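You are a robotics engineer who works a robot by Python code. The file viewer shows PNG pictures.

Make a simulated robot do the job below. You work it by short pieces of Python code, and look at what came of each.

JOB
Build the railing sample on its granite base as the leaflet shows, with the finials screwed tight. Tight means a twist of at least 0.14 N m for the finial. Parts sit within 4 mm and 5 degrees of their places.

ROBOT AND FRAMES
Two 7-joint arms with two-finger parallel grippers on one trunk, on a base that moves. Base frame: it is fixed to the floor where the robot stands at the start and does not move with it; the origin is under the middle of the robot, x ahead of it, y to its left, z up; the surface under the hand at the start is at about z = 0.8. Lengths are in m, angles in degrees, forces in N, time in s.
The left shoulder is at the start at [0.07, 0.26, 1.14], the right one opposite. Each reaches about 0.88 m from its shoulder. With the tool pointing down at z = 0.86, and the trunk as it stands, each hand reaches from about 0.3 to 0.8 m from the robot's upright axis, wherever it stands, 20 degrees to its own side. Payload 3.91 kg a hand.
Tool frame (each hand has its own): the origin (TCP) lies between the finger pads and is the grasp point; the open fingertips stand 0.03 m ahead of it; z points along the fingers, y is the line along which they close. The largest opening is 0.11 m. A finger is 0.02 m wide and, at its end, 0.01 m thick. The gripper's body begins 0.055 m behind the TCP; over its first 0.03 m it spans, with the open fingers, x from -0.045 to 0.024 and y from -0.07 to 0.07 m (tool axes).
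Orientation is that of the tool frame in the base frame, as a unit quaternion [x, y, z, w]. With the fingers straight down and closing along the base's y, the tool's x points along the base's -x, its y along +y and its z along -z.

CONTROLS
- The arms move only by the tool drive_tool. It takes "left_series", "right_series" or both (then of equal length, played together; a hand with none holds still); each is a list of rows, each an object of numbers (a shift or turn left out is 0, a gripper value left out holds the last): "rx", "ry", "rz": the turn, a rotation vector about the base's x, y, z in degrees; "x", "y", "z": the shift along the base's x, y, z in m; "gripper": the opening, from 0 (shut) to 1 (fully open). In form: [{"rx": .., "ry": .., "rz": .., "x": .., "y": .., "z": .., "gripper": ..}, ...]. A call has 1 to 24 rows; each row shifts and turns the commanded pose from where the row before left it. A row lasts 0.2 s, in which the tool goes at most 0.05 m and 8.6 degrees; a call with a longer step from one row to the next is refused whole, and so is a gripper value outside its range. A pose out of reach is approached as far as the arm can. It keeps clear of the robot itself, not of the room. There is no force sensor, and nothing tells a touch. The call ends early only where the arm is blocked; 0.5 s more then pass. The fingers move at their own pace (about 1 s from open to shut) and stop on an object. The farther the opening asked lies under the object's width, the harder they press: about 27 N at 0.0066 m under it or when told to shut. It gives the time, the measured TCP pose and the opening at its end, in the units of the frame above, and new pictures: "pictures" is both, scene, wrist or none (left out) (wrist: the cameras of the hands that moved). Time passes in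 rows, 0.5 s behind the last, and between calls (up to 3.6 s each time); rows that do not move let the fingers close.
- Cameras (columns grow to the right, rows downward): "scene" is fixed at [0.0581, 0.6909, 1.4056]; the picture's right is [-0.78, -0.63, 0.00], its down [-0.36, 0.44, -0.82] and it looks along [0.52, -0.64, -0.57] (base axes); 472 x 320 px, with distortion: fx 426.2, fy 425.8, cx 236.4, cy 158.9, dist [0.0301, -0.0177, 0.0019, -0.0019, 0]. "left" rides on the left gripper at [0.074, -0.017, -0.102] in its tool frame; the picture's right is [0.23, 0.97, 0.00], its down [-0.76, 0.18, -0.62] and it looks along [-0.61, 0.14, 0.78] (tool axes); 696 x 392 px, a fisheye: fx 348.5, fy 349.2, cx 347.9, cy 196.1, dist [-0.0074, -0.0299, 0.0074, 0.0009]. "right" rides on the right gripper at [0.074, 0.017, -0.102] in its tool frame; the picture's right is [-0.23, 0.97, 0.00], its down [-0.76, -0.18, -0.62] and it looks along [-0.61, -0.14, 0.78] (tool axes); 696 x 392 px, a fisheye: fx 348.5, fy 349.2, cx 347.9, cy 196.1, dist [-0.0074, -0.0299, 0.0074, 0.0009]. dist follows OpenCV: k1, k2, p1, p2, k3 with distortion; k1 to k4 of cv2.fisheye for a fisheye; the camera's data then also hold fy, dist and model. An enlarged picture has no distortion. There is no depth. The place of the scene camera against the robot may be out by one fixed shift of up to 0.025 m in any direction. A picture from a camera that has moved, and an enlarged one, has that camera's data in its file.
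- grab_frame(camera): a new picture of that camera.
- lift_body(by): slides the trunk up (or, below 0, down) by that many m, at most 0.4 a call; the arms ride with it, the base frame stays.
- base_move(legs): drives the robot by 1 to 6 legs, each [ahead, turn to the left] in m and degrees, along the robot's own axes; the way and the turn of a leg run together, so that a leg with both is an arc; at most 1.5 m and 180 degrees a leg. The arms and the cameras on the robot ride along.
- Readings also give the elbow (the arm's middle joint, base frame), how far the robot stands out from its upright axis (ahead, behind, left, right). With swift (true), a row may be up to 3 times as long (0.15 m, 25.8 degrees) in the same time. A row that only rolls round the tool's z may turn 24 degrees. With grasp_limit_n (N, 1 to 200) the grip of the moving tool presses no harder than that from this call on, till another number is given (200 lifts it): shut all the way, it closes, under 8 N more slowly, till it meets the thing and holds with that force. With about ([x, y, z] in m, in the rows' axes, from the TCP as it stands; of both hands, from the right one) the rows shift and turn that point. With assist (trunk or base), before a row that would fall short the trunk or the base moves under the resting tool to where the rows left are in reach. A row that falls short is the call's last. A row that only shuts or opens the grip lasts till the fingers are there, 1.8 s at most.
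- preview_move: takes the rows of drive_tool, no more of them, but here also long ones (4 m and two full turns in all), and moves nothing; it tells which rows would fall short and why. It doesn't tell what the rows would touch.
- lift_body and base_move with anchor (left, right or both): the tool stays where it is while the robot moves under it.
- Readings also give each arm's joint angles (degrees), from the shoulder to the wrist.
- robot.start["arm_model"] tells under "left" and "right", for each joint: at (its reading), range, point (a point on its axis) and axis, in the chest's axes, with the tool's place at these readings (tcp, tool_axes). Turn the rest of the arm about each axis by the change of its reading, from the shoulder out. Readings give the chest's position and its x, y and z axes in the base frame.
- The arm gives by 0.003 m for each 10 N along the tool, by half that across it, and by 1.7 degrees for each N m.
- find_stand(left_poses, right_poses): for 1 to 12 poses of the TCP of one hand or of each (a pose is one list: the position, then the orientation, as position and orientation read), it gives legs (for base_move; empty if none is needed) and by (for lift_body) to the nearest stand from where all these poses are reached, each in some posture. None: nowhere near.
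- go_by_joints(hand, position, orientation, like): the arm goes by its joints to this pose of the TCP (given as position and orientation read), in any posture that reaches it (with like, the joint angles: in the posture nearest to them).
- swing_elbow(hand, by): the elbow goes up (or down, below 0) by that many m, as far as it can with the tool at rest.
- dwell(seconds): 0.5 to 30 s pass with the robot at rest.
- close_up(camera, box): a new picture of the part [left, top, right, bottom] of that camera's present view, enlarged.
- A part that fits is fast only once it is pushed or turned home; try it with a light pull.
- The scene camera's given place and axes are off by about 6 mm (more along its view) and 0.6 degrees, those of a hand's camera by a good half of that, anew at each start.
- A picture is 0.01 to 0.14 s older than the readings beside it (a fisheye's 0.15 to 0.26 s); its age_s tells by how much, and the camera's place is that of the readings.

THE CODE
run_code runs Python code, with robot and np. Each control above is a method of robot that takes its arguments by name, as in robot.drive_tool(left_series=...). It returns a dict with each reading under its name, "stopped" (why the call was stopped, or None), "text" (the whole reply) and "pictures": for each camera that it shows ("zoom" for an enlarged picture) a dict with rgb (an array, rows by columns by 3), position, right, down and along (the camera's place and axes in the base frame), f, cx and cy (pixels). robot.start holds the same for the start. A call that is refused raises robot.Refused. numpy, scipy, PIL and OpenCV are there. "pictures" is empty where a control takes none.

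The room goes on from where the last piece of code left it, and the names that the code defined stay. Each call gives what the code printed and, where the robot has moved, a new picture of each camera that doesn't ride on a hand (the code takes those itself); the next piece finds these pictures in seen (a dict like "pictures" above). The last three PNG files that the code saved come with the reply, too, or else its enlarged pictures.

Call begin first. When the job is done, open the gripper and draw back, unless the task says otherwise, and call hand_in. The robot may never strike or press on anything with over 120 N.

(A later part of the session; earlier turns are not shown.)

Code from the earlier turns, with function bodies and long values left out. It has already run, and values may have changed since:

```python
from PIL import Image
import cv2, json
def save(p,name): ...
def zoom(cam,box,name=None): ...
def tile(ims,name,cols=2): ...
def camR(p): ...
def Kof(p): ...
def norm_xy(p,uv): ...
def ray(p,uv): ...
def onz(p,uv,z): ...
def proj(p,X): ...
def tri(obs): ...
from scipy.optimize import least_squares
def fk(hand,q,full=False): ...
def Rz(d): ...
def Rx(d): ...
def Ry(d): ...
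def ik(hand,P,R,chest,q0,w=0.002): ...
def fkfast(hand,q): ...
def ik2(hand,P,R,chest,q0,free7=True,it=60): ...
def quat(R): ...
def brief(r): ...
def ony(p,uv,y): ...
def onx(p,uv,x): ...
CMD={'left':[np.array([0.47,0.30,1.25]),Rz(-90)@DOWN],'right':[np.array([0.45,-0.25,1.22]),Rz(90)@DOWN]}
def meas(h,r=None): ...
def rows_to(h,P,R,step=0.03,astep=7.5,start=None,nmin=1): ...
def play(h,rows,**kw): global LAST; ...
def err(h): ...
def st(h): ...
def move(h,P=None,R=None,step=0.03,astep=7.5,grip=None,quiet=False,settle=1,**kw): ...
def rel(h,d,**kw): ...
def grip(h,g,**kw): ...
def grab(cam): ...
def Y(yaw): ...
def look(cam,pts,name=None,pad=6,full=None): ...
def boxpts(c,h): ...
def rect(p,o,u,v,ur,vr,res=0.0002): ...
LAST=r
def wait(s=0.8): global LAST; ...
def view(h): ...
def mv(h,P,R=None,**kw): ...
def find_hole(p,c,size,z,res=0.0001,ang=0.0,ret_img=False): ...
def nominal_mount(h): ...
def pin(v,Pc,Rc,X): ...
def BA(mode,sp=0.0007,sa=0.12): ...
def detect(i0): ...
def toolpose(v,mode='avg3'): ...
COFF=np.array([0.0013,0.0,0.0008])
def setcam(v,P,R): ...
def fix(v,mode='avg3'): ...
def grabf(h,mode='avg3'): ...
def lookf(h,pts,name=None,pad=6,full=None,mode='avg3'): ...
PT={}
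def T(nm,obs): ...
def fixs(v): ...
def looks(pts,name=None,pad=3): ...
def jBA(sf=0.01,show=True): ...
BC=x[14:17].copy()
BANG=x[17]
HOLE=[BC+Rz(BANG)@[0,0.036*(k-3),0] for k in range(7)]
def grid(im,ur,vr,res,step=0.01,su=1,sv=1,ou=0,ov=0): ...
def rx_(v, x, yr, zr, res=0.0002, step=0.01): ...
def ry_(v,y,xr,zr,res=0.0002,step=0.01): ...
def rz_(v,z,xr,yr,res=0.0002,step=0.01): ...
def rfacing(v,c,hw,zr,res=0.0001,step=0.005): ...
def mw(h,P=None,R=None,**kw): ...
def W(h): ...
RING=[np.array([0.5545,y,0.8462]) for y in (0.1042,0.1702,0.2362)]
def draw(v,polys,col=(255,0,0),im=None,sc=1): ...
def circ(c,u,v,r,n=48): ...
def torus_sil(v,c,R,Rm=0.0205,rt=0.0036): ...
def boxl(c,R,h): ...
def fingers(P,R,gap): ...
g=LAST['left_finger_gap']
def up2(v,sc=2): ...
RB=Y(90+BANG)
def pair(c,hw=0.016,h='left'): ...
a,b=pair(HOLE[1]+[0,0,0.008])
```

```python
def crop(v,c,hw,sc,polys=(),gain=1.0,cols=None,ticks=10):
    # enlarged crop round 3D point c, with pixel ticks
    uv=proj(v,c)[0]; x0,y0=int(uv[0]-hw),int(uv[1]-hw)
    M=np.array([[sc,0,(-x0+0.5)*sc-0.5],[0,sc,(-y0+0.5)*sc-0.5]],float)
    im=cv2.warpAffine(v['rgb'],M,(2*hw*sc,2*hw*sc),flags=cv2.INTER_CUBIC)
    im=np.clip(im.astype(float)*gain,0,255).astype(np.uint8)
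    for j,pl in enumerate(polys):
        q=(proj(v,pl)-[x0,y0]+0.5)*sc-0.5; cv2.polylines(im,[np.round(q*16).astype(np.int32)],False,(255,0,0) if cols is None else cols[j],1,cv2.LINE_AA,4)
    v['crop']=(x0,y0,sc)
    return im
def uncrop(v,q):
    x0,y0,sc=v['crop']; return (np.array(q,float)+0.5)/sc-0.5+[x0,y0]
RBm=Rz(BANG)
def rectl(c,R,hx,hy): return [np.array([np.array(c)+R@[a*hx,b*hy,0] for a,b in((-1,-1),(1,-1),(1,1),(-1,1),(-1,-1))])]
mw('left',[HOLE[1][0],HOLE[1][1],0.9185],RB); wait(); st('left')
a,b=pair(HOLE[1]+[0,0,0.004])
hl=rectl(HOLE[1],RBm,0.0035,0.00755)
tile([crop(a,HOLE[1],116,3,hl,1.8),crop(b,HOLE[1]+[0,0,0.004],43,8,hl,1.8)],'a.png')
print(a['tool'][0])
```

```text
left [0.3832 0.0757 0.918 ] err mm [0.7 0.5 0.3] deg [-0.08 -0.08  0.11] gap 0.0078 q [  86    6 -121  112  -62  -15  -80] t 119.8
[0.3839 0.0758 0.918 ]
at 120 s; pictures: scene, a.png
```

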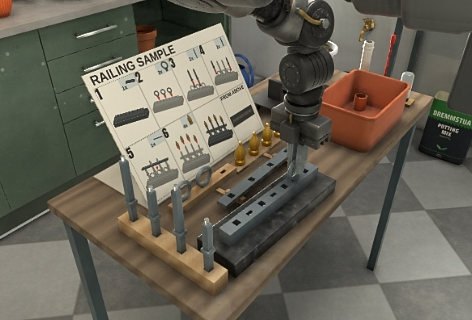

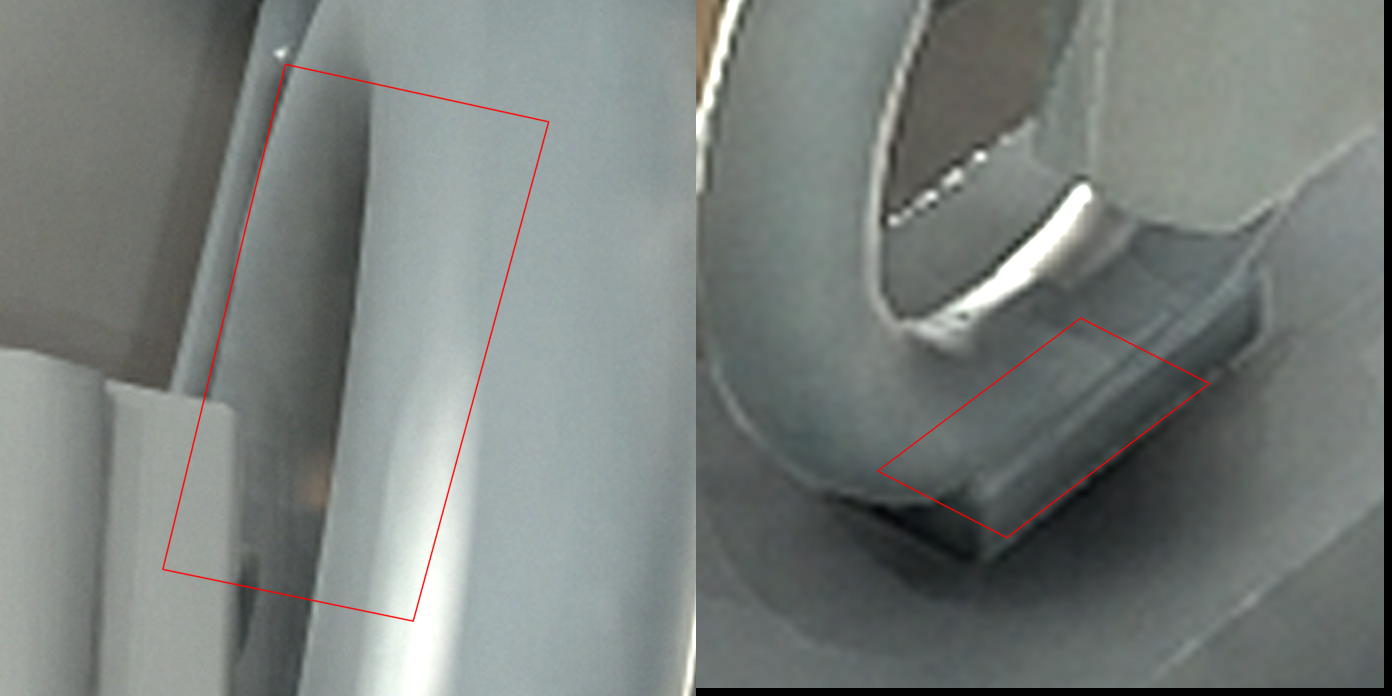

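```python
a2,b2=pair(HOLE[1]+[0,0,0.025],0.03)
RC=0.8462-0.8206
tor=lambda v,k: torus_sil(v,HOLE[k]+[0,0,RC],RBm,0.0208,0.004)
Image.fromarray(draw(a2,tor(a2,1))).save('a.png')
Image.fromarray(draw(b2,tor(b2,1),im=up2(b2),sc=2)).save('b.png')
print(LAST['text'])
```

```text
clock: 119.8
left_position: [0.3832, 0.0757, 0.918]
left_orientation: [-0.684, 0.729, -0.001, 0.0]
left_finger_gap: 0.0078
left_joint angles: [86.1, 5.7, -121.1, 111.5, -61.6, -14.8, -80.5]
left_elbow: [0.4486, 0.2704, 1.3001]
right_position: [0.4497, -0.2507, 1.221]
right_orientation: [-0.706, 0.708, -0.003, 0.001]
right_finger_gap: 0.1101
right_joint angles: [130.8, 34.7, -119.3, 121.8, -69.2, 25.4, 83.4]
right_elbow: [0.3272, -0.4539, 1.5402]
trunk travel left (down, up): [-0.85, 0.09]
robot x, y, heading: [0.0007, 0.0023, 0.1]
stands out: [0.52, 0.284, 0.347, 0.531]
chest position: [-0.0002, 0.0003, 1.3384]
chest axes: [[1.0, 0.0, -0.0002], [0.0, 1.0, 0.0001], [0.0002, -0.0001, 1.0]]
at 120 s; pictures: a.png, b.png
```

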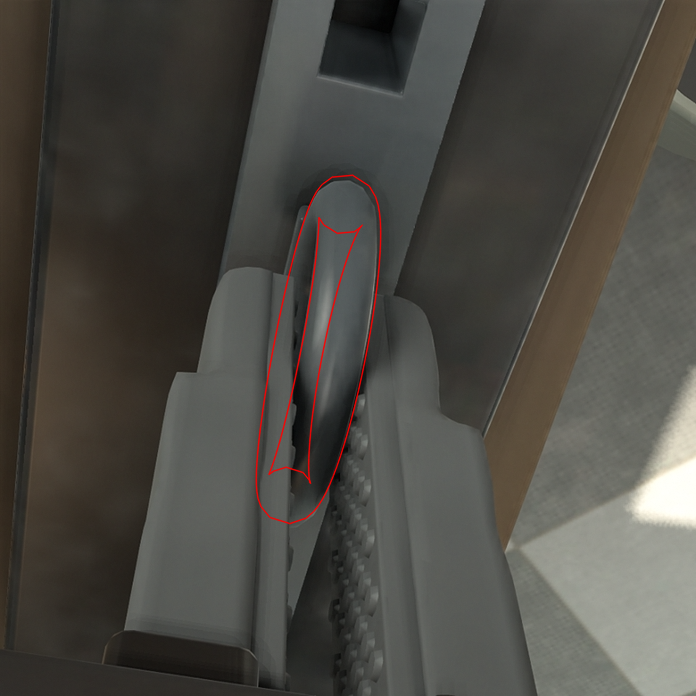

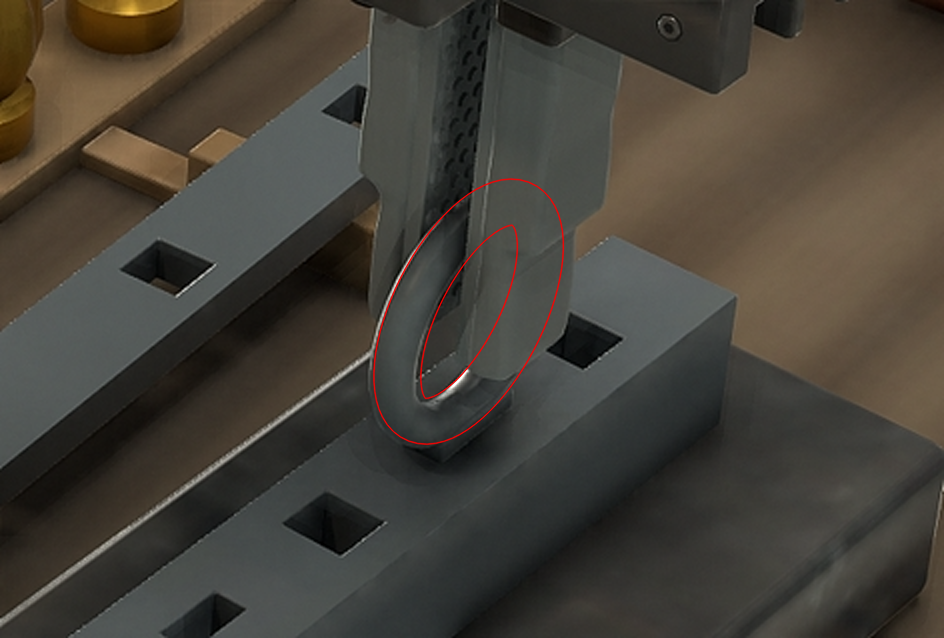

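```python
ims=[]
def snap(c,hw=60,sc=4,polys=(),gain=1.5):
    b=looks(boxpts(c,0.016)); return crop(b,c,hw,sc,polys(b) if callable(polys) else polys,gain)
c=HOLE[1]+[0,0,0.015]
ims.append(snap(c))
rel('left',[0,0,-0.003],step=0.001); wait(0.5); st('left'); ims.append(snap(c))
rel('left',[0,0,0.005],step=0.001); wait(0.5); st('left'); ims.append(snap(c))
tile(ims,'a.png',cols=3)
```

```text
left [0.3833 0.0756 0.9179] err mm [0.8 0.4 3.2] deg [ 0.24 -0.09  0.03] gap 0.0078 q [  86    6 -121  111  -62  -15  -80] t 120.7
left [0.3833 0.0756 0.9179] err mm [0.8 0.4 3.2] deg [ 0.24 -0.09  0.03] gap 0.0078 q [  86    6 -121  111  -62  -15  -80] t 121.2
left [0.3847 0.0745 0.9198] err mm [ 2.2 -0.7  0.1] deg [ 0.31 -0.33  0.03] gap 0.0078 q [  87    5 -122  112  -61  -14  -80] t 122.5
left [0.3847 0.0745 0.9199] err mm [ 2.2 -0.7  0.2] deg [ 0.4  -0.26  0.03] gap 0.0078 q [  87    5 -122  112  -61  -14  -80] t 123.0
at 123 s; pictures: scene, a.png
```

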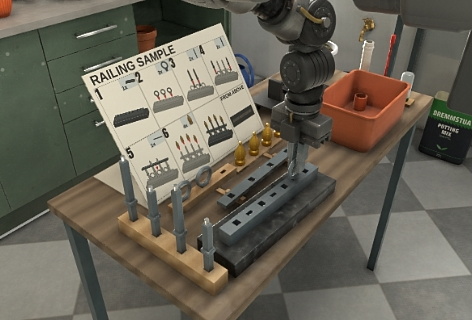

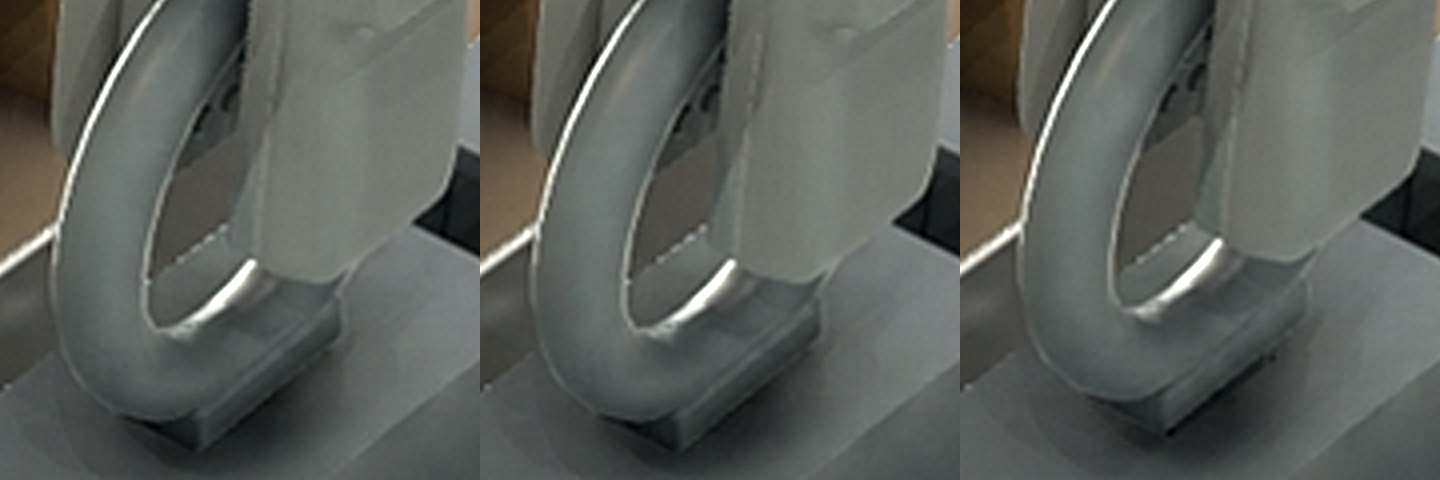

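```python
rel('left',[0,0,-0.005],step=0.001); wait(0.5); rel('left',[0,0,0.002],step=0.001)
grip('left',0.27); rel('left',[0,0,0.06],step=0.02,quiet=True); wait()
a2,b2=pair(HOLE[1]+[0,0,0.025],0.03)
tile([draw(a2,tor(a2,1)),draw(b2,tor(b2,1),im=up2(b2),sc=2)],'a.png')
```

```text
left [0.3833 0.075  0.9186] err mm [ 0.8 -0.2  3.9] deg [-0.01 -0.16  0.03] gap 0.0078 q [  87    5 -122  111  -61  -14  -80] t 124.3
left [0.3834 0.075  0.9186] err mm [ 0.9 -0.2  1.9] deg [ 0.08 -0.08  0.03] gap 0.0078 q [  87    5 -122  111  -61  -14  -80] t 125.5
left [0.385  0.0746 0.9178] err mm [ 2.5 -0.6  1.1] deg [ 0.08 -0.08  0.03] gap 0.0297 q [  86    5 -122  111  -61  -14  -80] t 126.3
at 128 s; pictures: scene, a.png
```

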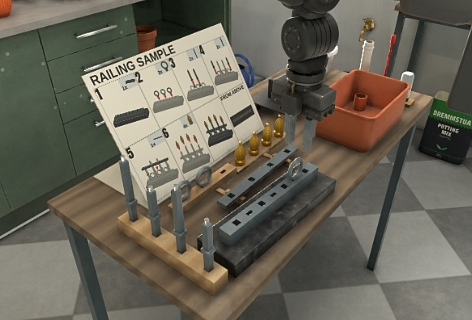

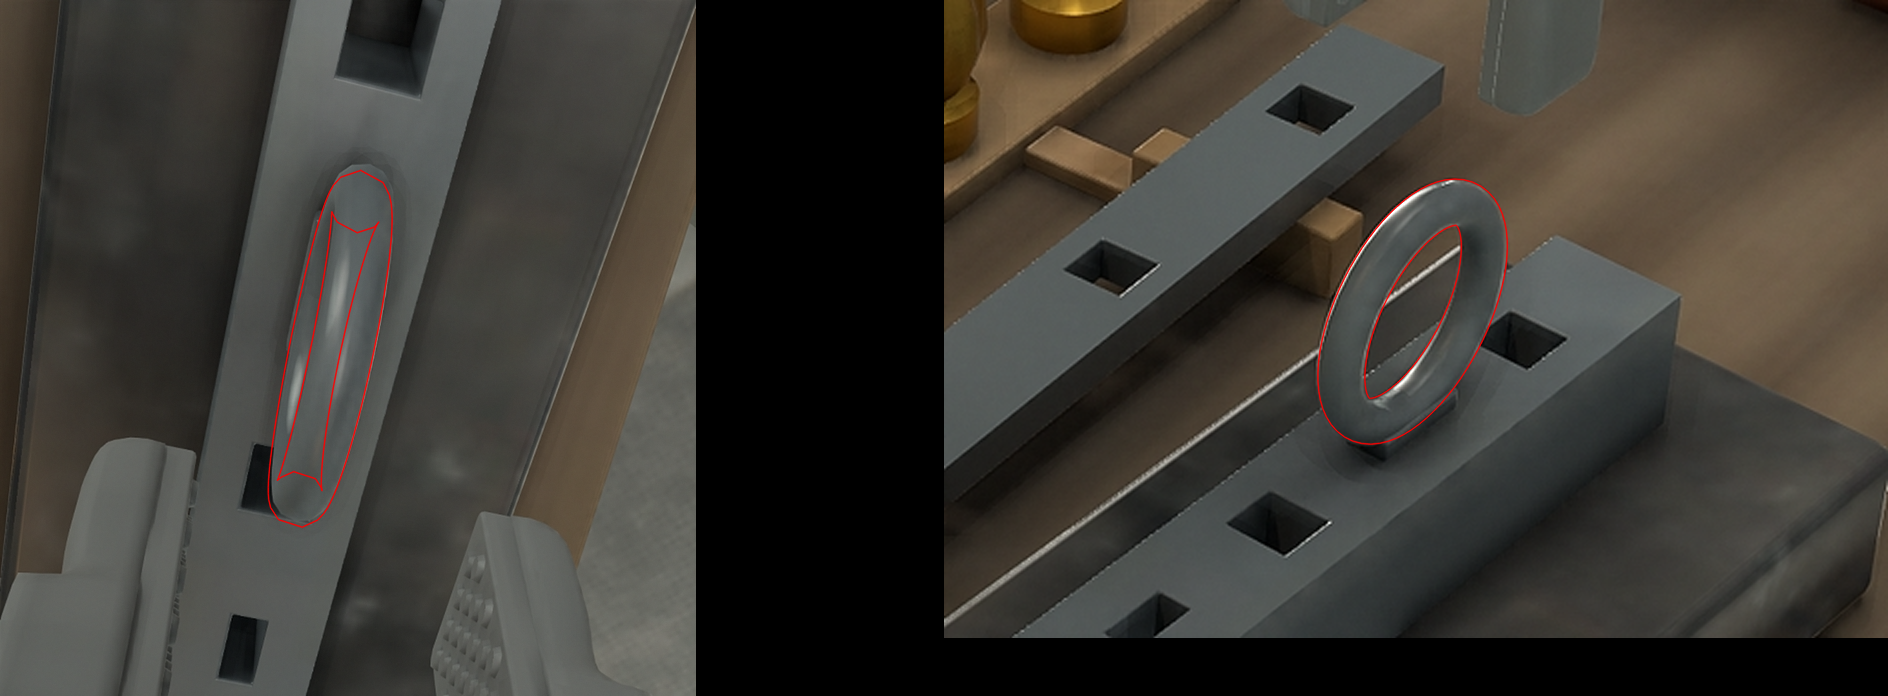

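```python
def pick_ring(i):
    c=RING[i]
    mw('left',[W('left')[0],W('left')[1],0.99]); mw('left',[0.555,c[1],0.97],Y(90),grip=0.27); mw('left',[0.555,c[1],0.91],step=0.02)
    mw('left',[0.555,c[1],0.870],step=0.012); wait(0.5); st('left')
    grip('left',0.12); grip('left',0.0); wait(0.5)
    rel('left',[0,0,0.03],step=0.008)
    rel('left',[0,0,0.10],quiet=True)
def hover_ring(k,gap=0.004):
    z=0.870-0.8206+BC[2]+0.014
    mw('left',[HOLE[k][0],HOLE[k][1],1.0],RB); mw('left',[HOLE[k][0],HOLE[k][1],z+0.02],RB,step=0.015); mw('left',[HOLE[k][0],HOLE[k][1],z+gap],RB,step=0.006); wait(); st('left')
def show_ring(k):
    global a,b
    a,b=pair(HOLE[k]+[0,0,0.004])
    hl=rectl(HOLE[k],RBm,0.0035,0.00755)
    tile([crop(a,HOLE[k]+[0,0,0.002],174,2,hl,1.8),crop(b,HOLE[k]+[0,0,0.004],43,8,hl,1.8)],'a.png'); print(a['tool'][0],HOLE[k])
pick_ring(1); hover_ring(3); show_ring(3)
```

```text
left [0.5544 0.1692 0.8707] err mm [ 0.7 -1.   1.5] deg [0.24 0.08 0.  ] gap 0.0297 q [  83   13 -126   74  -53    3 -115] t 133.8
left [0.5557 0.1715 0.8699] err mm [2.  1.3 0.7] deg [0.24 0.08 0.  ] gap 0.0137 q [  83   13 -126   75  -52    3 -115] t 134.6
left [0.5559 0.1716 0.8698] err mm [2.2 1.4 0.6] deg [0.24 0.08 0.  ] gap 0.0081 q [  83   13 -126   74  -53    3 -115] t 135.2
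left [0.5562 0.1698 0.8997] err mm [ 2.5 -0.4  0.5] deg [0.24 0.08 0.  ] gap 0.008 q [  87   14 -126   79  -54    4 -112] t 136.9
left [0.3901 0.1469 0.9334] err mm [ 2.9 -0.2  0.1] deg [ 0.16 -0.01 -0.05] gap 0.008 q [  88   16 -123  118  -61  -16  -86] t 143.2
[0.3891 0.1468 0.9337] [0.3885 0.1471 0.8667]
at 143 s; pictures: scene, a.png
```

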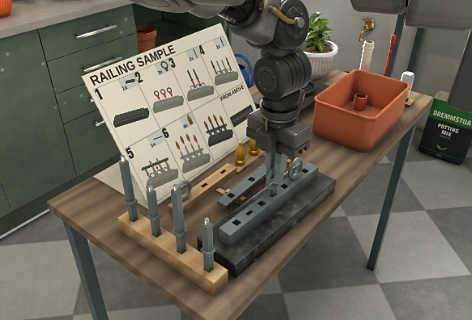

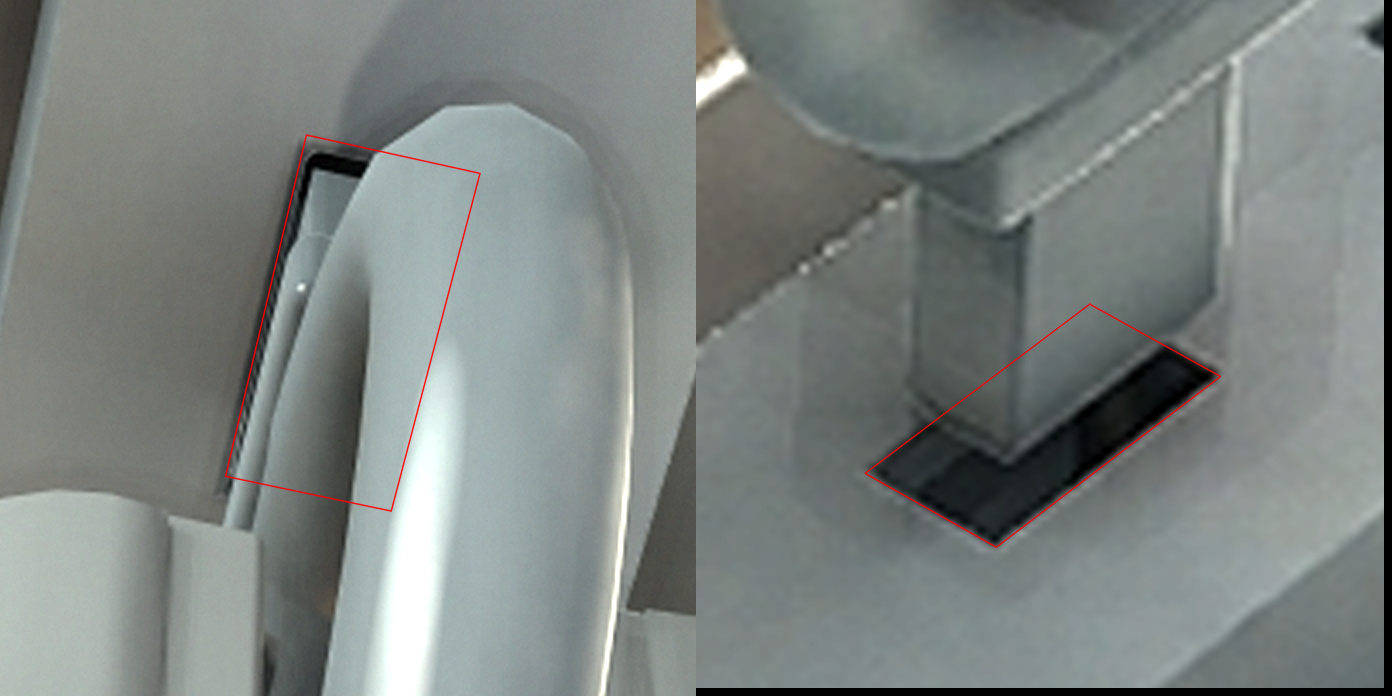

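```python
def recenter(v,pairs):
    # shift the camera sideways so that known points fall where they are seen
    d=[]
    for X,uv in pairs:
        r=ray(v,uv)[0]; w=np.array(X)-v['position']; d.append(w-r*(w@r))
    d=np.mean(d,0); v['position']=v['position']+d; return d*1000
def corner(k,sx,sy,hx,hy): return HOLE[k]+RBm@[sx*hx,sy*hy,0]
def fitrect(k,obs,hx,hy,ssz=0.0003,sang=0.5):
    def f(x):
        R=Rz(BANG+x[5]); out=[]
        for v,(sx,sy),uv in obs:
            X=HOLE[k]+x[:3]+R@[sx*(hx+x[3]),sy*(hy+x[4]),0]; out+=list((proj(v,X)[0]-uv)*np.linalg.norm(X-v['position'])/v['f']/0.0001)
        return np.r_[out,x[3:5]/ssz,x[5]/sang]
    s=least_squares(f,np.array([0,0,0.004,0,0,0]),x_scale=[1e-3]*5+[1]); x=s.x
    print('offset mm',(x[:3]*1000).round(2),'size',(2*(np.array([hx,hy])+x[3:5])*1000).round(2),'yaw',x[5].round(2),'res',(s.fun[:-3]*0.1).round(2)); return x[:3]
ub=lambda q: uncrop(b,(q[0]-696,q[1])); ua=lambda q: uncrop(a,q)
print(recenter(a,[(corner(3,1,-1,0.0035,0.00755),ua((305,148)))]))
off=fitrect(3,[(a,(1,-1),ua((312,166))),(b,(1,1),ub((912,398))),(b,(-1,1),ub((1010,460))),(b,(-1,-1),ub((1215,297)))],0.003,0.007)
```

```text
[ 0.0404 -0.4668 -0.2023]
offset mm [ 0.27 -1.42  3.05] size [ 5.55 13.8 ] yaw 0.71 res [ 0.15 -0.05 -0.21  0.03  0.1  -0.16 -0.04  0.09]
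at 143 s; pictures: none, as the robot has not moved
```

```python
rel('left',[-off[0],-off[1],-0.0018],quiet=True); wait(); st('left'); show_ring(3)
```

```text
left [0.3897 0.1468 0.932 ] err mm [ 2.7 -1.7  0.5] deg [ 0.16 -0.01 -0.05] gap 0.008 q [  88   17 -123  118  -61  -16  -86] t 144.5
[0.3892 0.1475 0.9319] [0.3885 0.1471 0.8667]
at 145 s; pictures: scene, a.png
```

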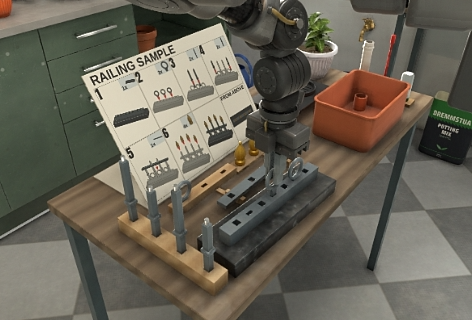

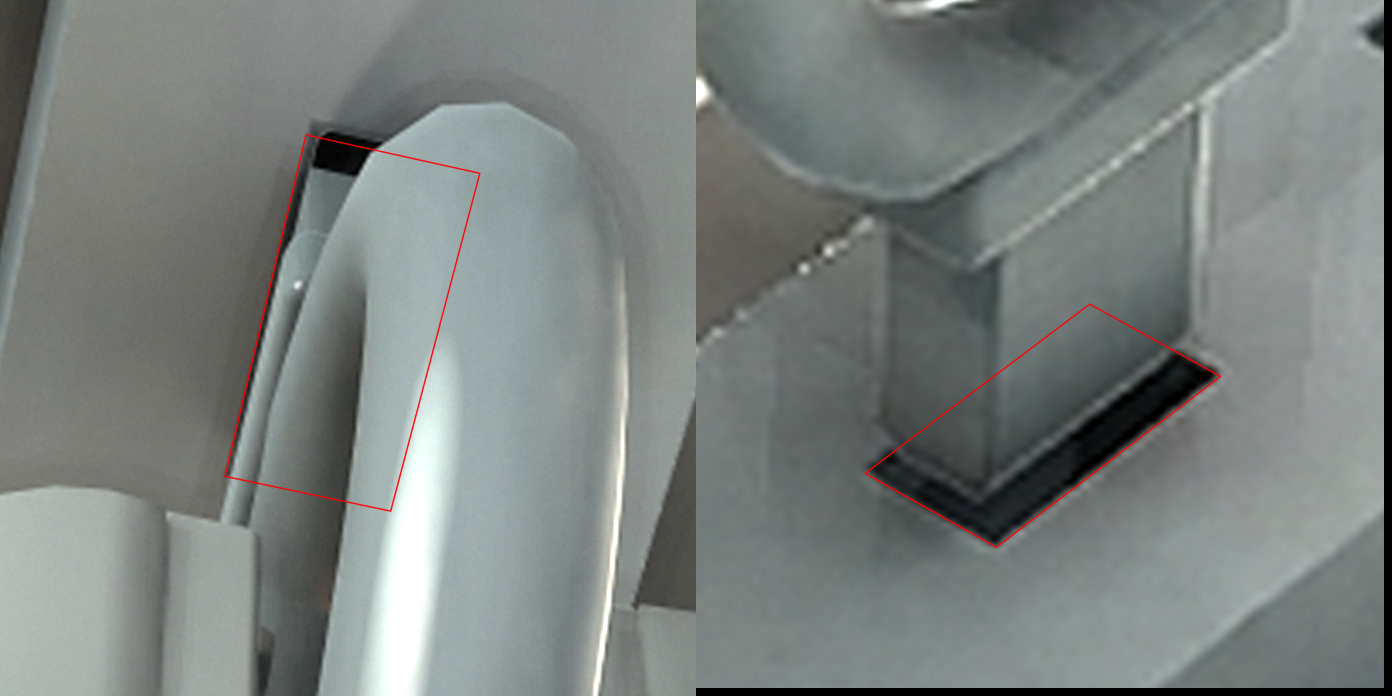

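```python
recenter(a,[(corner(3,1,-1,0.0035,0.00755),ua((312,124)))])
off=fitrect(3,[(a,(1,-1),ua((310,166))),(b,(1,1),ub((884,428))),(b,(-1,1),ub((986,500))),(b,(-1,-1),ub((1192,335)))],0.003,0.007)
rel('left',[-off[0],-off[1],0],quiet=True)
rel('left',[0,0,-0.005],step=0.001)
if err('left')[0][2]<2.6:
    rel('left',[0,0,-(off[2]+0.014-0.005)-0.002],step=0.002); wait(0.5); st('left')
a2,b2=pair(HOLE[3]+[0,0,0.025],0.03)
tile([draw(b2,tor(b2,3),im=up2(b2),sc=2)],'a.png',cols=1)
```

```text
offset mm [0.4  0.1  2.02] size [ 5.8  13.78] yaw 0.25 res [ 0.07 -0.02 -0.19  0.18  0.11 -0.29  0.01  0.08]
left [0.3886 0.1472 0.9278] err mm [ 2.  -1.2  1.3] deg [ 0.16 -0.01 -0.05] gap 0.008 q [  88   17 -123  117  -60  -17  -87] t 146.5
left [0.3873 0.1473 0.9166] err mm [ 0.7 -1.1  3.2] deg [ 0.15 -0.33 -0.05] gap 0.008 q [  86   16 -124  116  -60  -18  -88] t 148.2
left [0.3874 0.1472 0.9166] err mm [ 0.8 -1.2  3.2] deg [ 0.24 -0.25 -0.05] gap 0.008 q [  86   17 -124  116  -60  -18  -88] t 148.7
at 149 s; pictures: scene, a.png
```

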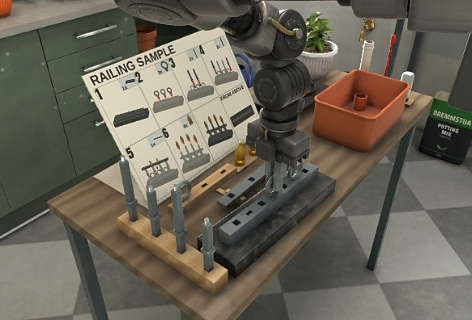

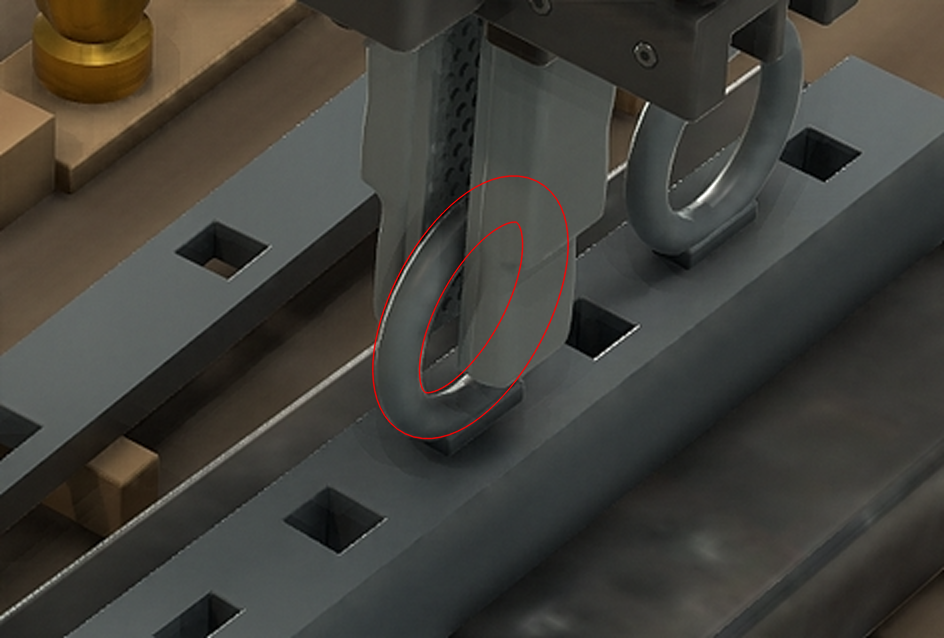

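```python
rel('left',[0,0,0.0015],quiet=True); grip('left',0.27); rel('left',[0,0,0.05],step=0.02,quiet=True)
pick_ring(2); hover_ring(5,0.003); rel('left',[-0.0005,0.0007,0],quiet=True); wait(); show_ring(5)
```

```text
left [0.3898 0.1467 0.9143] err mm [ 3.2 -1.7 -0.6] deg [ 0.16 -0.01 -0.05] gap 0.0295 q [  86   16 -124  116  -60  -18  -88] t 150.0
left [0.5584 0.236  0.8688] err mm [ 4.7 -0.2 -0.4] deg [-0.  0.  0.] gap 0.0295 q [  83   20 -126   76  -51    2 -121] t 156.5
left [0.5587 0.236  0.8687] err mm [ 5.  -0.2 -0.5] deg [-0.  0.  0.] gap 0.0127 q [  83   20 -126   76  -51    2 -121] t 157.0
left [0.5582 0.2365 0.8687] err mm [ 4.5  0.3 -0.5] deg [-0.  0.  0.] gap 0.0077 q [  83   21 -126   76  -51    2 -122] t 157.6
left [0.5549 0.2363 0.8983] err mm [ 1.2  0.1 -0.9] deg [-0.  0.  0.] gap 0.0076 q [  88   22 -127   81  -53    3 -119] t 159.4
left [0.3936 0.2175 0.9333] err mm [ 1.6 -1.4  1. ] deg [-0.09 -0.24  0.11] gap 0.0076 q [  89   29 -125  121  -59  -18  -96] t 165.8
[0.3933 0.2191 0.9326] [0.3933 0.2189 0.8667]
at 167 s; pictures: scene, a.png
```

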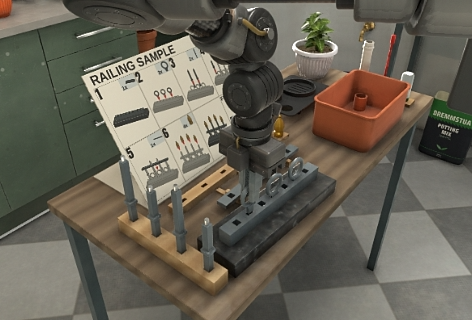

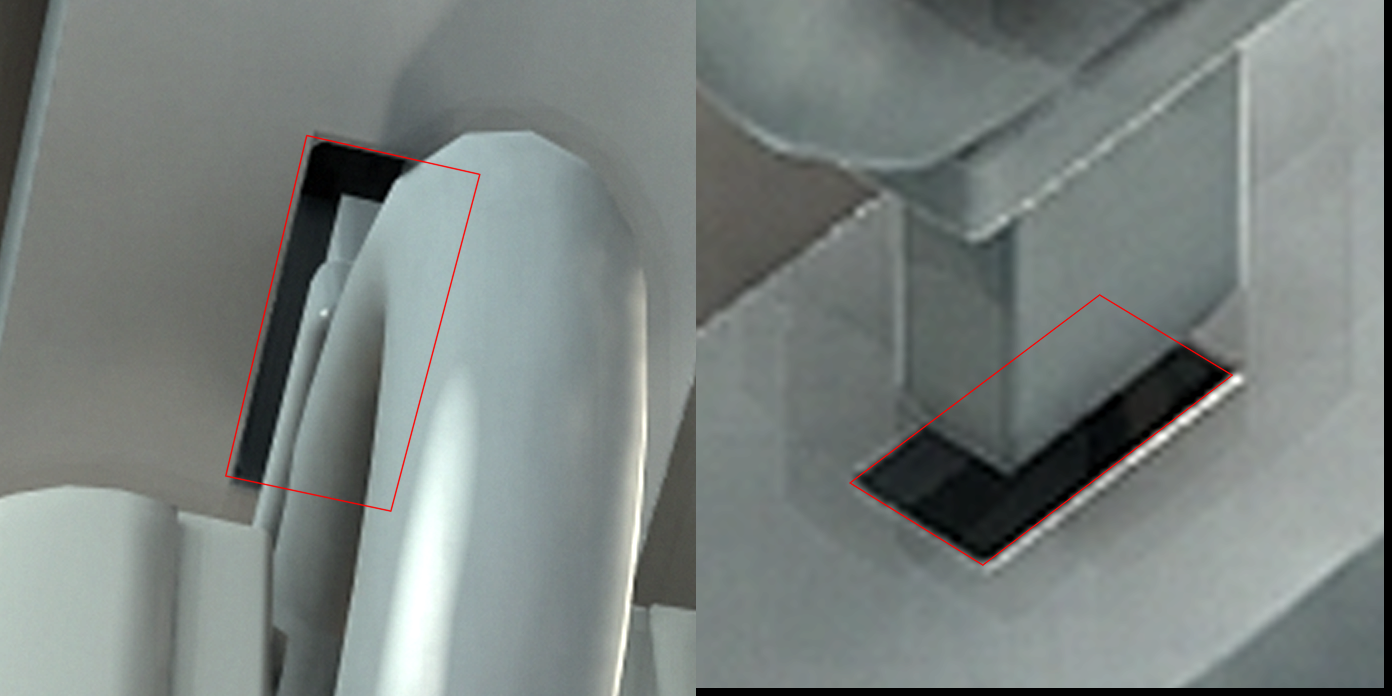

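```python
recenter(a,[(corner(5,1,-1,0.0035,0.00755),ua((313,133))),(corner(5,1,1,0.0035,0.00755),ua((229,480)))])
recenter(b,[(corner(5,1,1,0.0035,0.00755),ub((852,484))),(corner(5,-1,1,0.0035,0.00755),ub((987,569))),(corner(5,-1,-1,0.0035,0.00755),ub((1238,378)))])
off=fitrect(5,[(a,(1,-1),ua((342,196))),(b,(1,1),ub((903,405))),(b,(-1,1),ub((1010,474))),(b,(-1,-1),ub((1240,287)))],0.0029,0.0069)
rel('left',[-off[0],-off[1],-off[2]+0.0015],quiet=True); wait(); st('left'); show_ring(5)
```

```text
offset mm [-0.82 -0.39  4.67] size [ 5.68 14.16] yaw 0.87 res [ 0.09 -0.03 -0.11 -0.01  0.   -0.15  0.01  0.13]
left [0.3945 0.2188 0.9297] err mm [ 2.2 -1.2  0.6] deg [-0.09 -0.24  0.11] gap 0.0076 q [  89   29 -125  120  -59  -18  -97] t 168.4
[0.3941 0.2196 0.9298] [0.3933 0.2189 0.8667]
at 168 s; pictures: scene, a.png
```

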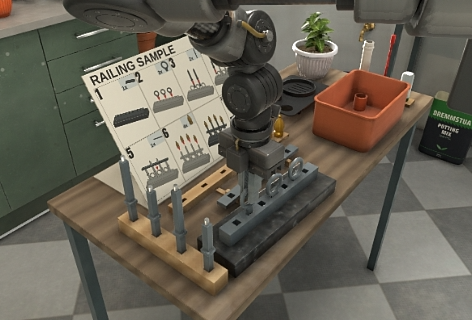

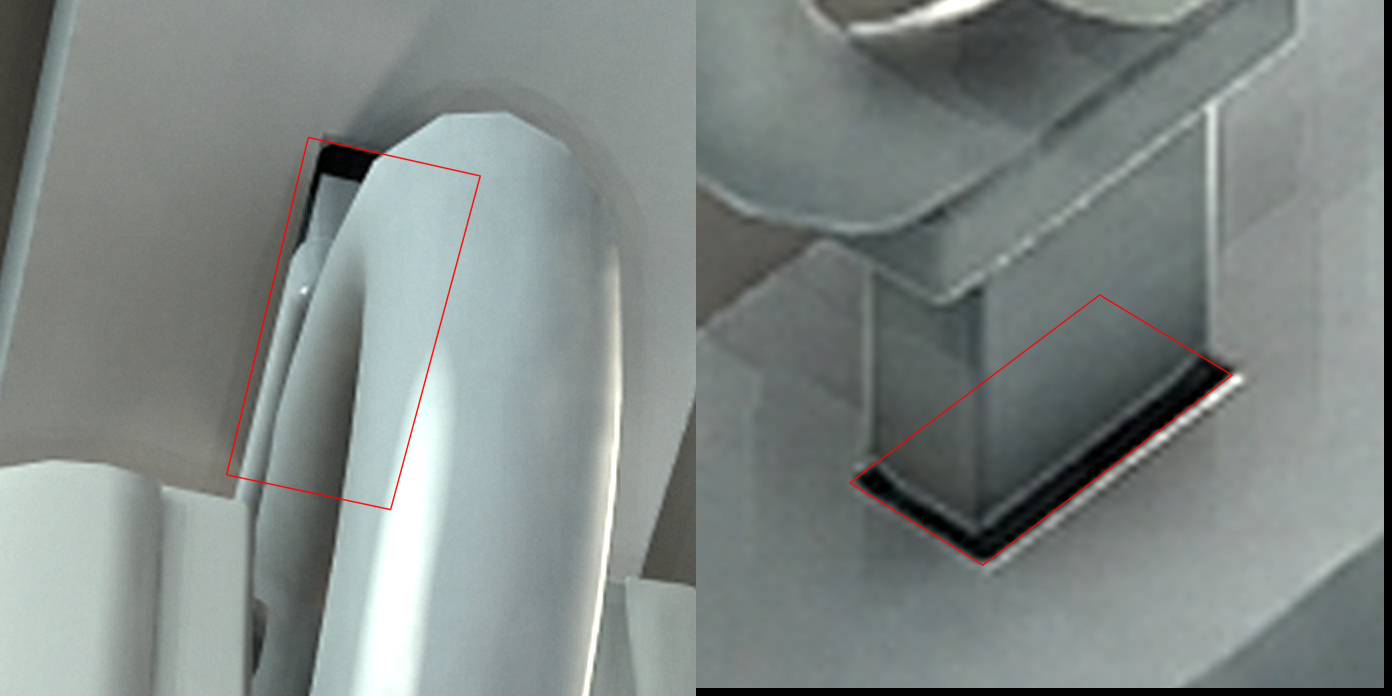

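```python
rel('left',[-0.0002,0,-0.005],step=0.001)
if err('left')[0][2]<2.6:
    rel('left',[0,0,-0.0125],step=0.002); wait(0.5); st('left')
    b2=looks(boxpts(HOLE[5]+[0,0,0.025],0.03)); i1=draw(b2,tor(b2,5),im=up2(b2),sc=2)
    rel('left',[0,0,0.0015],quiet=True); grip('left',0.27); rel('left',[0,0,0.05],step=0.02,quiet=True); rel('left',[0,0,0.10],quiet=True); wait()
    b2=looks(boxpts(HOLE[3]+[0,0,0.025],[0.01,0.1,0.03]))
    tile([i1,draw(b2,tor(b2,5)+tor(b2,3)+tor(b2,1),im=up2(b2),sc=2)],'a.png',cols=1)
```

```text
left [0.3938 0.2189 0.9235] err mm [ 1.7 -1.1 -0.6] deg [-0.09 -0.24  0.11] gap 0.0076 q [  88   29 -125  120  -58  -18  -97] t 169.8
left [0.3937 0.2188 0.9143] err mm [ 1.6 -1.2  2.7] deg [-0.01 -0.32  0.11] gap 0.0076 q [  88   28 -126  119  -57  -19  -98] t 171.6
left [0.3936 0.2188 0.9143] err mm [ 1.5 -1.2  2.7] deg [-0.01 -0.32  0.11] gap 0.0076 q [  88   28 -126  119  -57  -19  -98] t 172.1
left [0.3944 0.2184 0.9123] err mm [ 2.3 -1.6 -0.8] deg [ 0.07 -0.25  0.11] gap 0.0298 q [  88   28 -126  119  -57  -19  -98] t 173.5
at 177 s; pictures: scene, a.png
```

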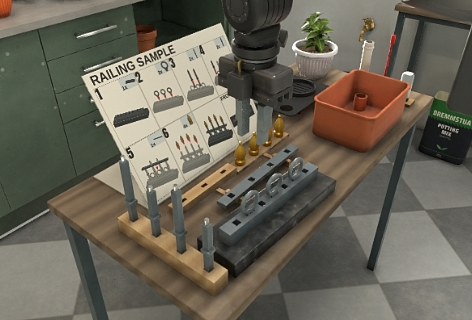

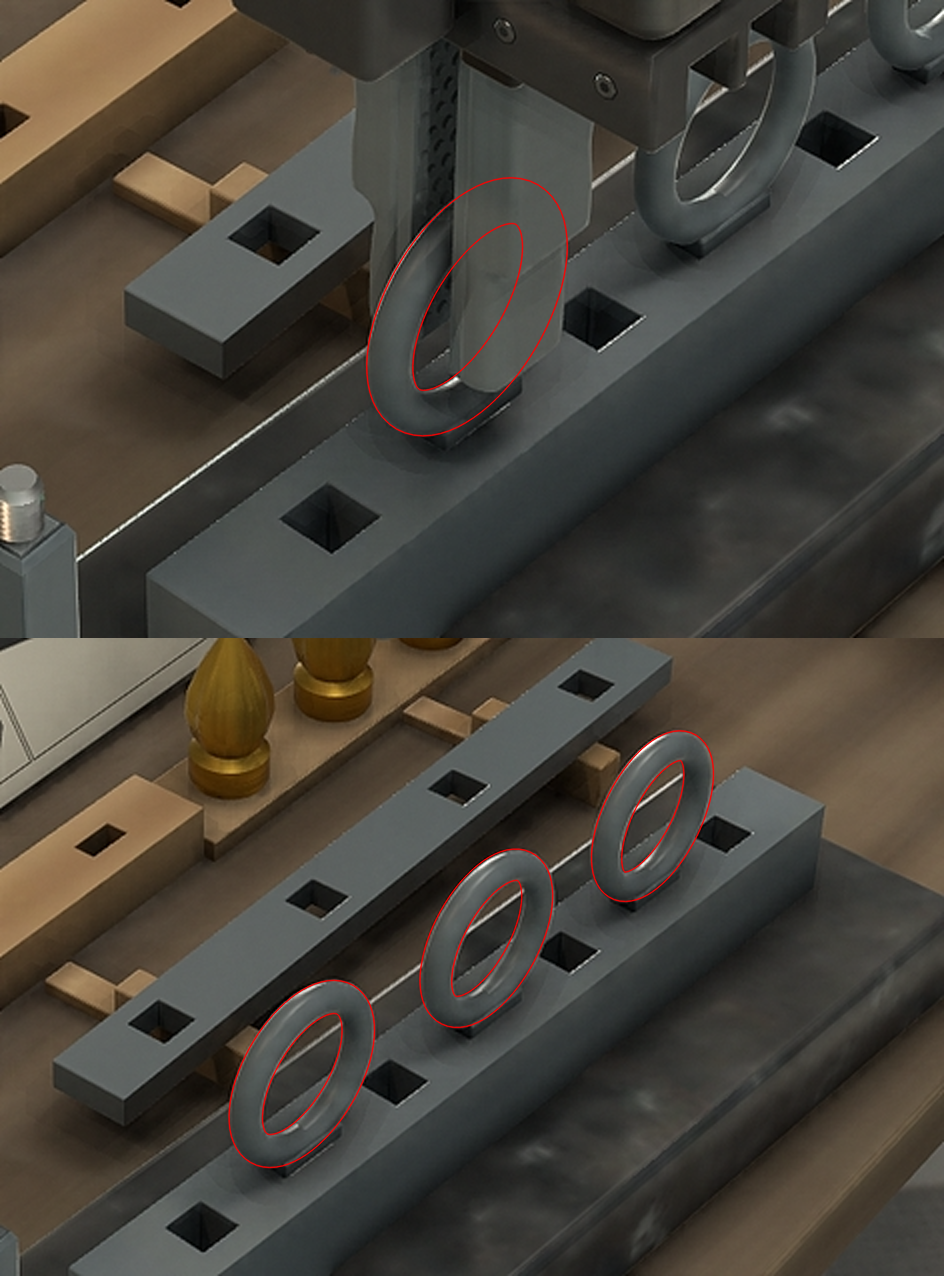

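```python
PT['bar4']=np.array([0.3826,0.3466,0.950])
def barl(c,R,top,z0=0.836): # outline of the square shaft
    return boxl([c[0],c[1],(top-0.008+z0)/2],R,[0.006,0.006,(top-0.008-z0)/2])
c=PT['bar3']
mw('left',[c[0],c[1],1.07],Y(90),grip=0.30); mw('left',[c[0],c[1],1.025],step=0.015); wait(); st('left')
mw('left',[c[0],c[1],0.962],step=0.012); wait(); st('left')
a=lookf('left',boxpts([c[0],c[1],0.92],[0.025,0.02,0.07])); b=looks(boxpts([c[0],c[1],0.95],0.035)); g=LAST['left_finger_gap']
tile([draw(a,barl(c,np.eye(3),c[2])),draw(b,barl(c,np.eye(3),c[2])+fingers(*a['tool'],g),im=up2(b),sc=2)],'a.png'); print(a['tool'][0])
```

```text
left [0.4478 0.3443 1.0256] err mm [ 1.6 -2.2  1.4] deg [-0.24 -0.08 -0.24] gap 0.0328 q [ 103   49 -123  117  -66   -2 -115] t 180.4
left [0.4483 0.3442 0.961 ] err mm [ 2.1 -2.3 -0.2] deg [-0.24 -0.08 -0.24] gap 0.0328 q [  94   47 -124  111  -60   -8 -119] t 182.9
[0.448  0.3448 0.9611]
at 183 s; pictures: scene, a.png
```

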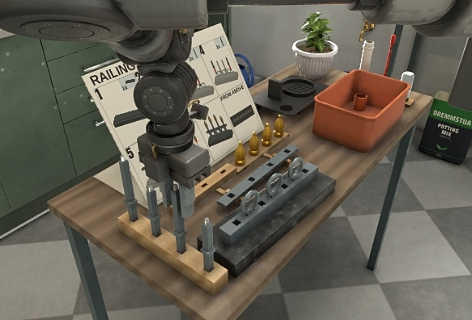

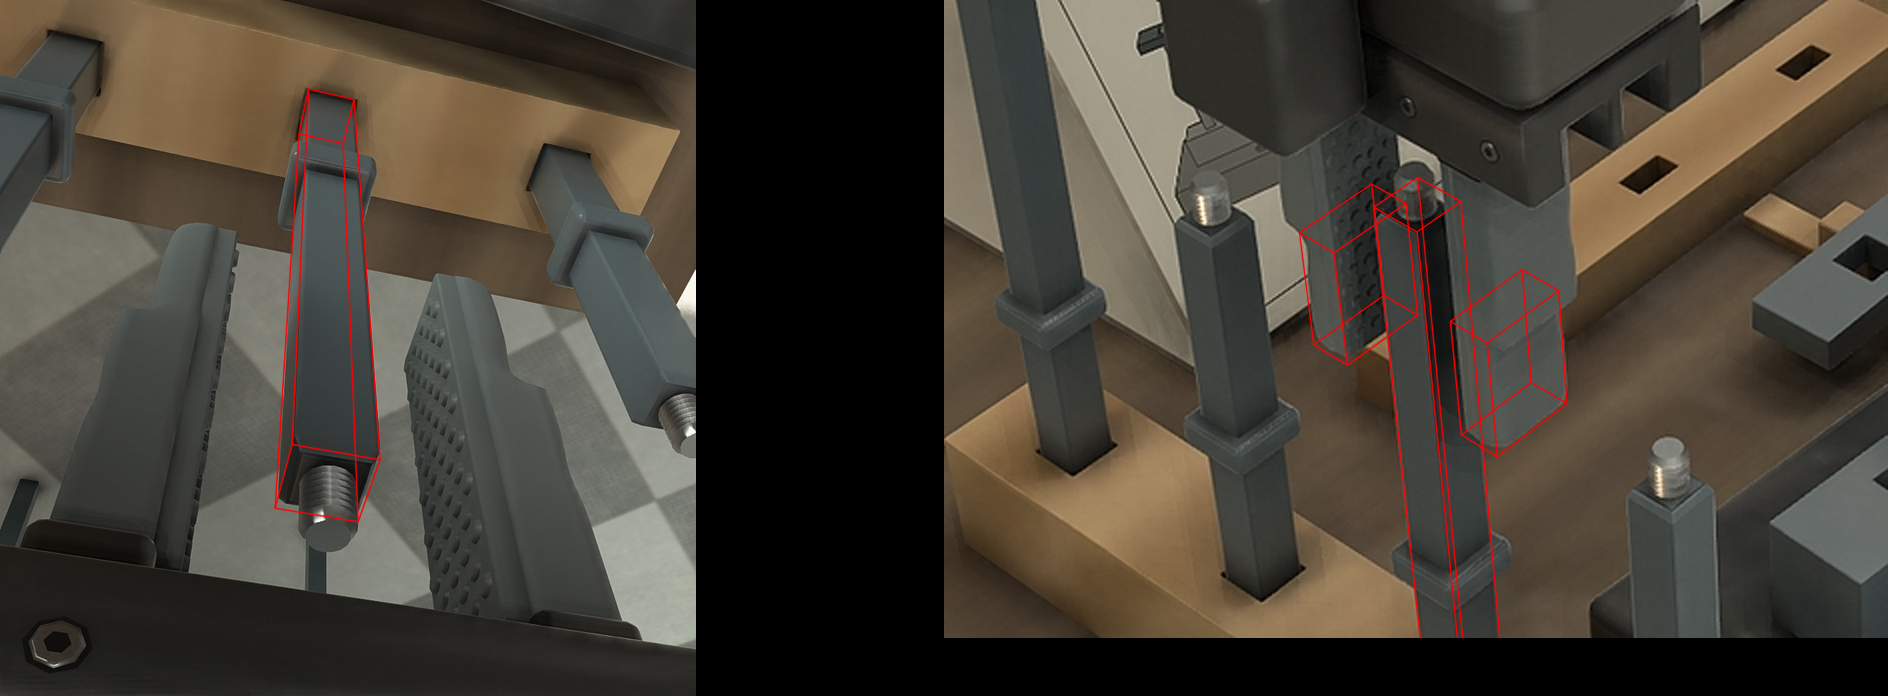

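```python
def toolnow(h='left',mode='avg3'): return grabf(h,mode)['tool']
def center_on(P,h='left',axes=(1,1,0)):
    T,_=toolnow(h); d=(np.array(P)-T)*axes; rel(h,d,quiet=True); wait(0.6); print('corrected',(d*1000).round(1))
center_on(c)
grip('left',0.15); grip('left',0.0); wait(0.5)
rel('left',[0,0,0.045],step=0.006); wait(0.5)
b=looks(boxpts([c[0],c[1],0.88],0.05)); Image.fromarray(up2(b)).save('a.png')
a=lookf('left',boxpts([c[0],c[1],0.86],[0.02,0.02,0.03]),'b.png')
```

```text
corrected [-0.6  1.7  0. ]
left [0.4476 0.3458 0.961 ] err mm [ 2.  -2.5 -0.2] deg [-0.32  0.   -0.24] gap 0.0166 q [  94   47 -124  111  -60   -8 -120] t 185.4
left [0.4477 0.3459 0.9609] err mm [ 2.1 -2.4 -0.3] deg [-0.24  0.08 -0.24] gap 0.012 q [  94   47 -124  111  -60   -8 -120] t 186.0
left [0.4464 0.3487 1.0059] err mm [ 0.8  0.4 -0.3] deg [ 0.32  0.   -0.16] gap 0.012 q [ 101   48 -124  115  -64   -4 -116] t 188.6
at 189 s; pictures: scene, a.png, b.png
```

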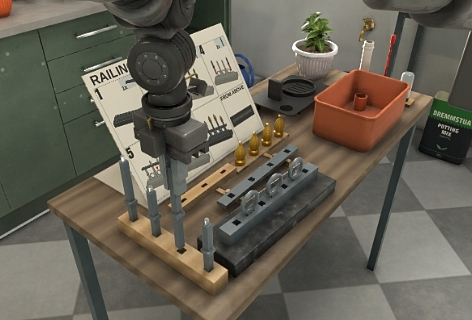

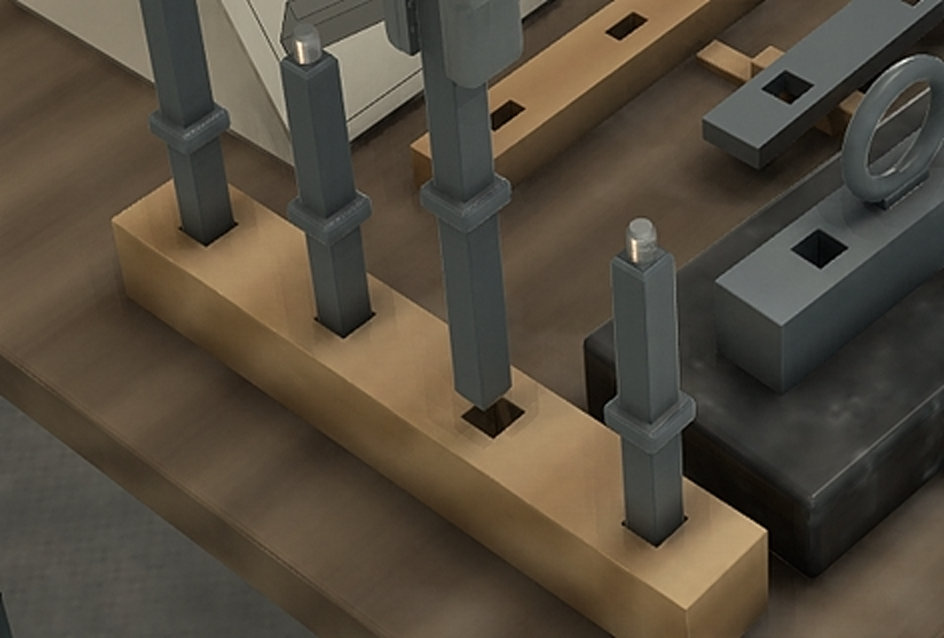

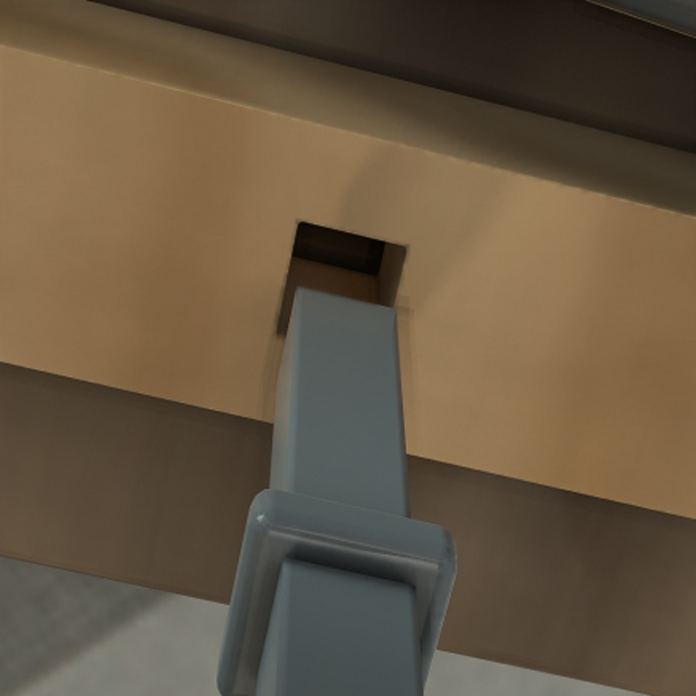

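```python
HB=0.0064
def hover_bar(k,L,gap=0.006,R=None):
    R=RB if R is None else R
    mw('left',[HOLE[k][0],HOLE[k][1],BC[2]+L+0.075],R,step=0.025); wait(0.5)
    center_on(HOLE[k])
    rel('left',[0,0,-0.075+gap],step=0.01,quiet=True); wait(); st('left')
def show_bar(k):
    global a,b
    a,b=pair(HOLE[k]+[0,0,0.004])
    hl=rectl(HOLE[k],RBm,HB,HB)
    tile([crop(a,HOLE[k]+[0,0,0.002],116,3,hl,1.8),crop(b,HOLE[k]+[0,0,0.004],43,8,hl,1.8)],'a.png'); print(a['tool'][0],HOLE[k])
def show_upright(k,top,dz=0):
    v=looks(boxpts(HOLE[k]+[0,0,0.06],[0.01,0.01,0.065])); w=lookf('left',boxpts(HOLE[k]+[0,0,0.07],[0.015,0.015,0.07]))
    L=barl(HOLE[k],RBm,top,BC[2])
    tile([draw(v,L,im=up2(v),sc=2),draw(w,L)],'b.png')
mw('left',[W('left')[0],W('left')[1],1.105]); mw('left',[0.44,0.26,1.105])
hover_bar(2,0.160); show_bar(2); show_upright(2,1.05)
```

```text
corrected [-2.   0.7 -0. ]
left [0.3848 0.1099 1.0332] err mm [ 1.9 -1.9  1.3] deg [ 0.   -0.   -0.21] gap 0.012 q [  99   13 -114  126  -67   -6  -74] t 198.0
[0.3846 0.1111 1.0329] [0.3862 0.1112 0.8667]
at 198 s; pictures: scene, a.png, b.png
```

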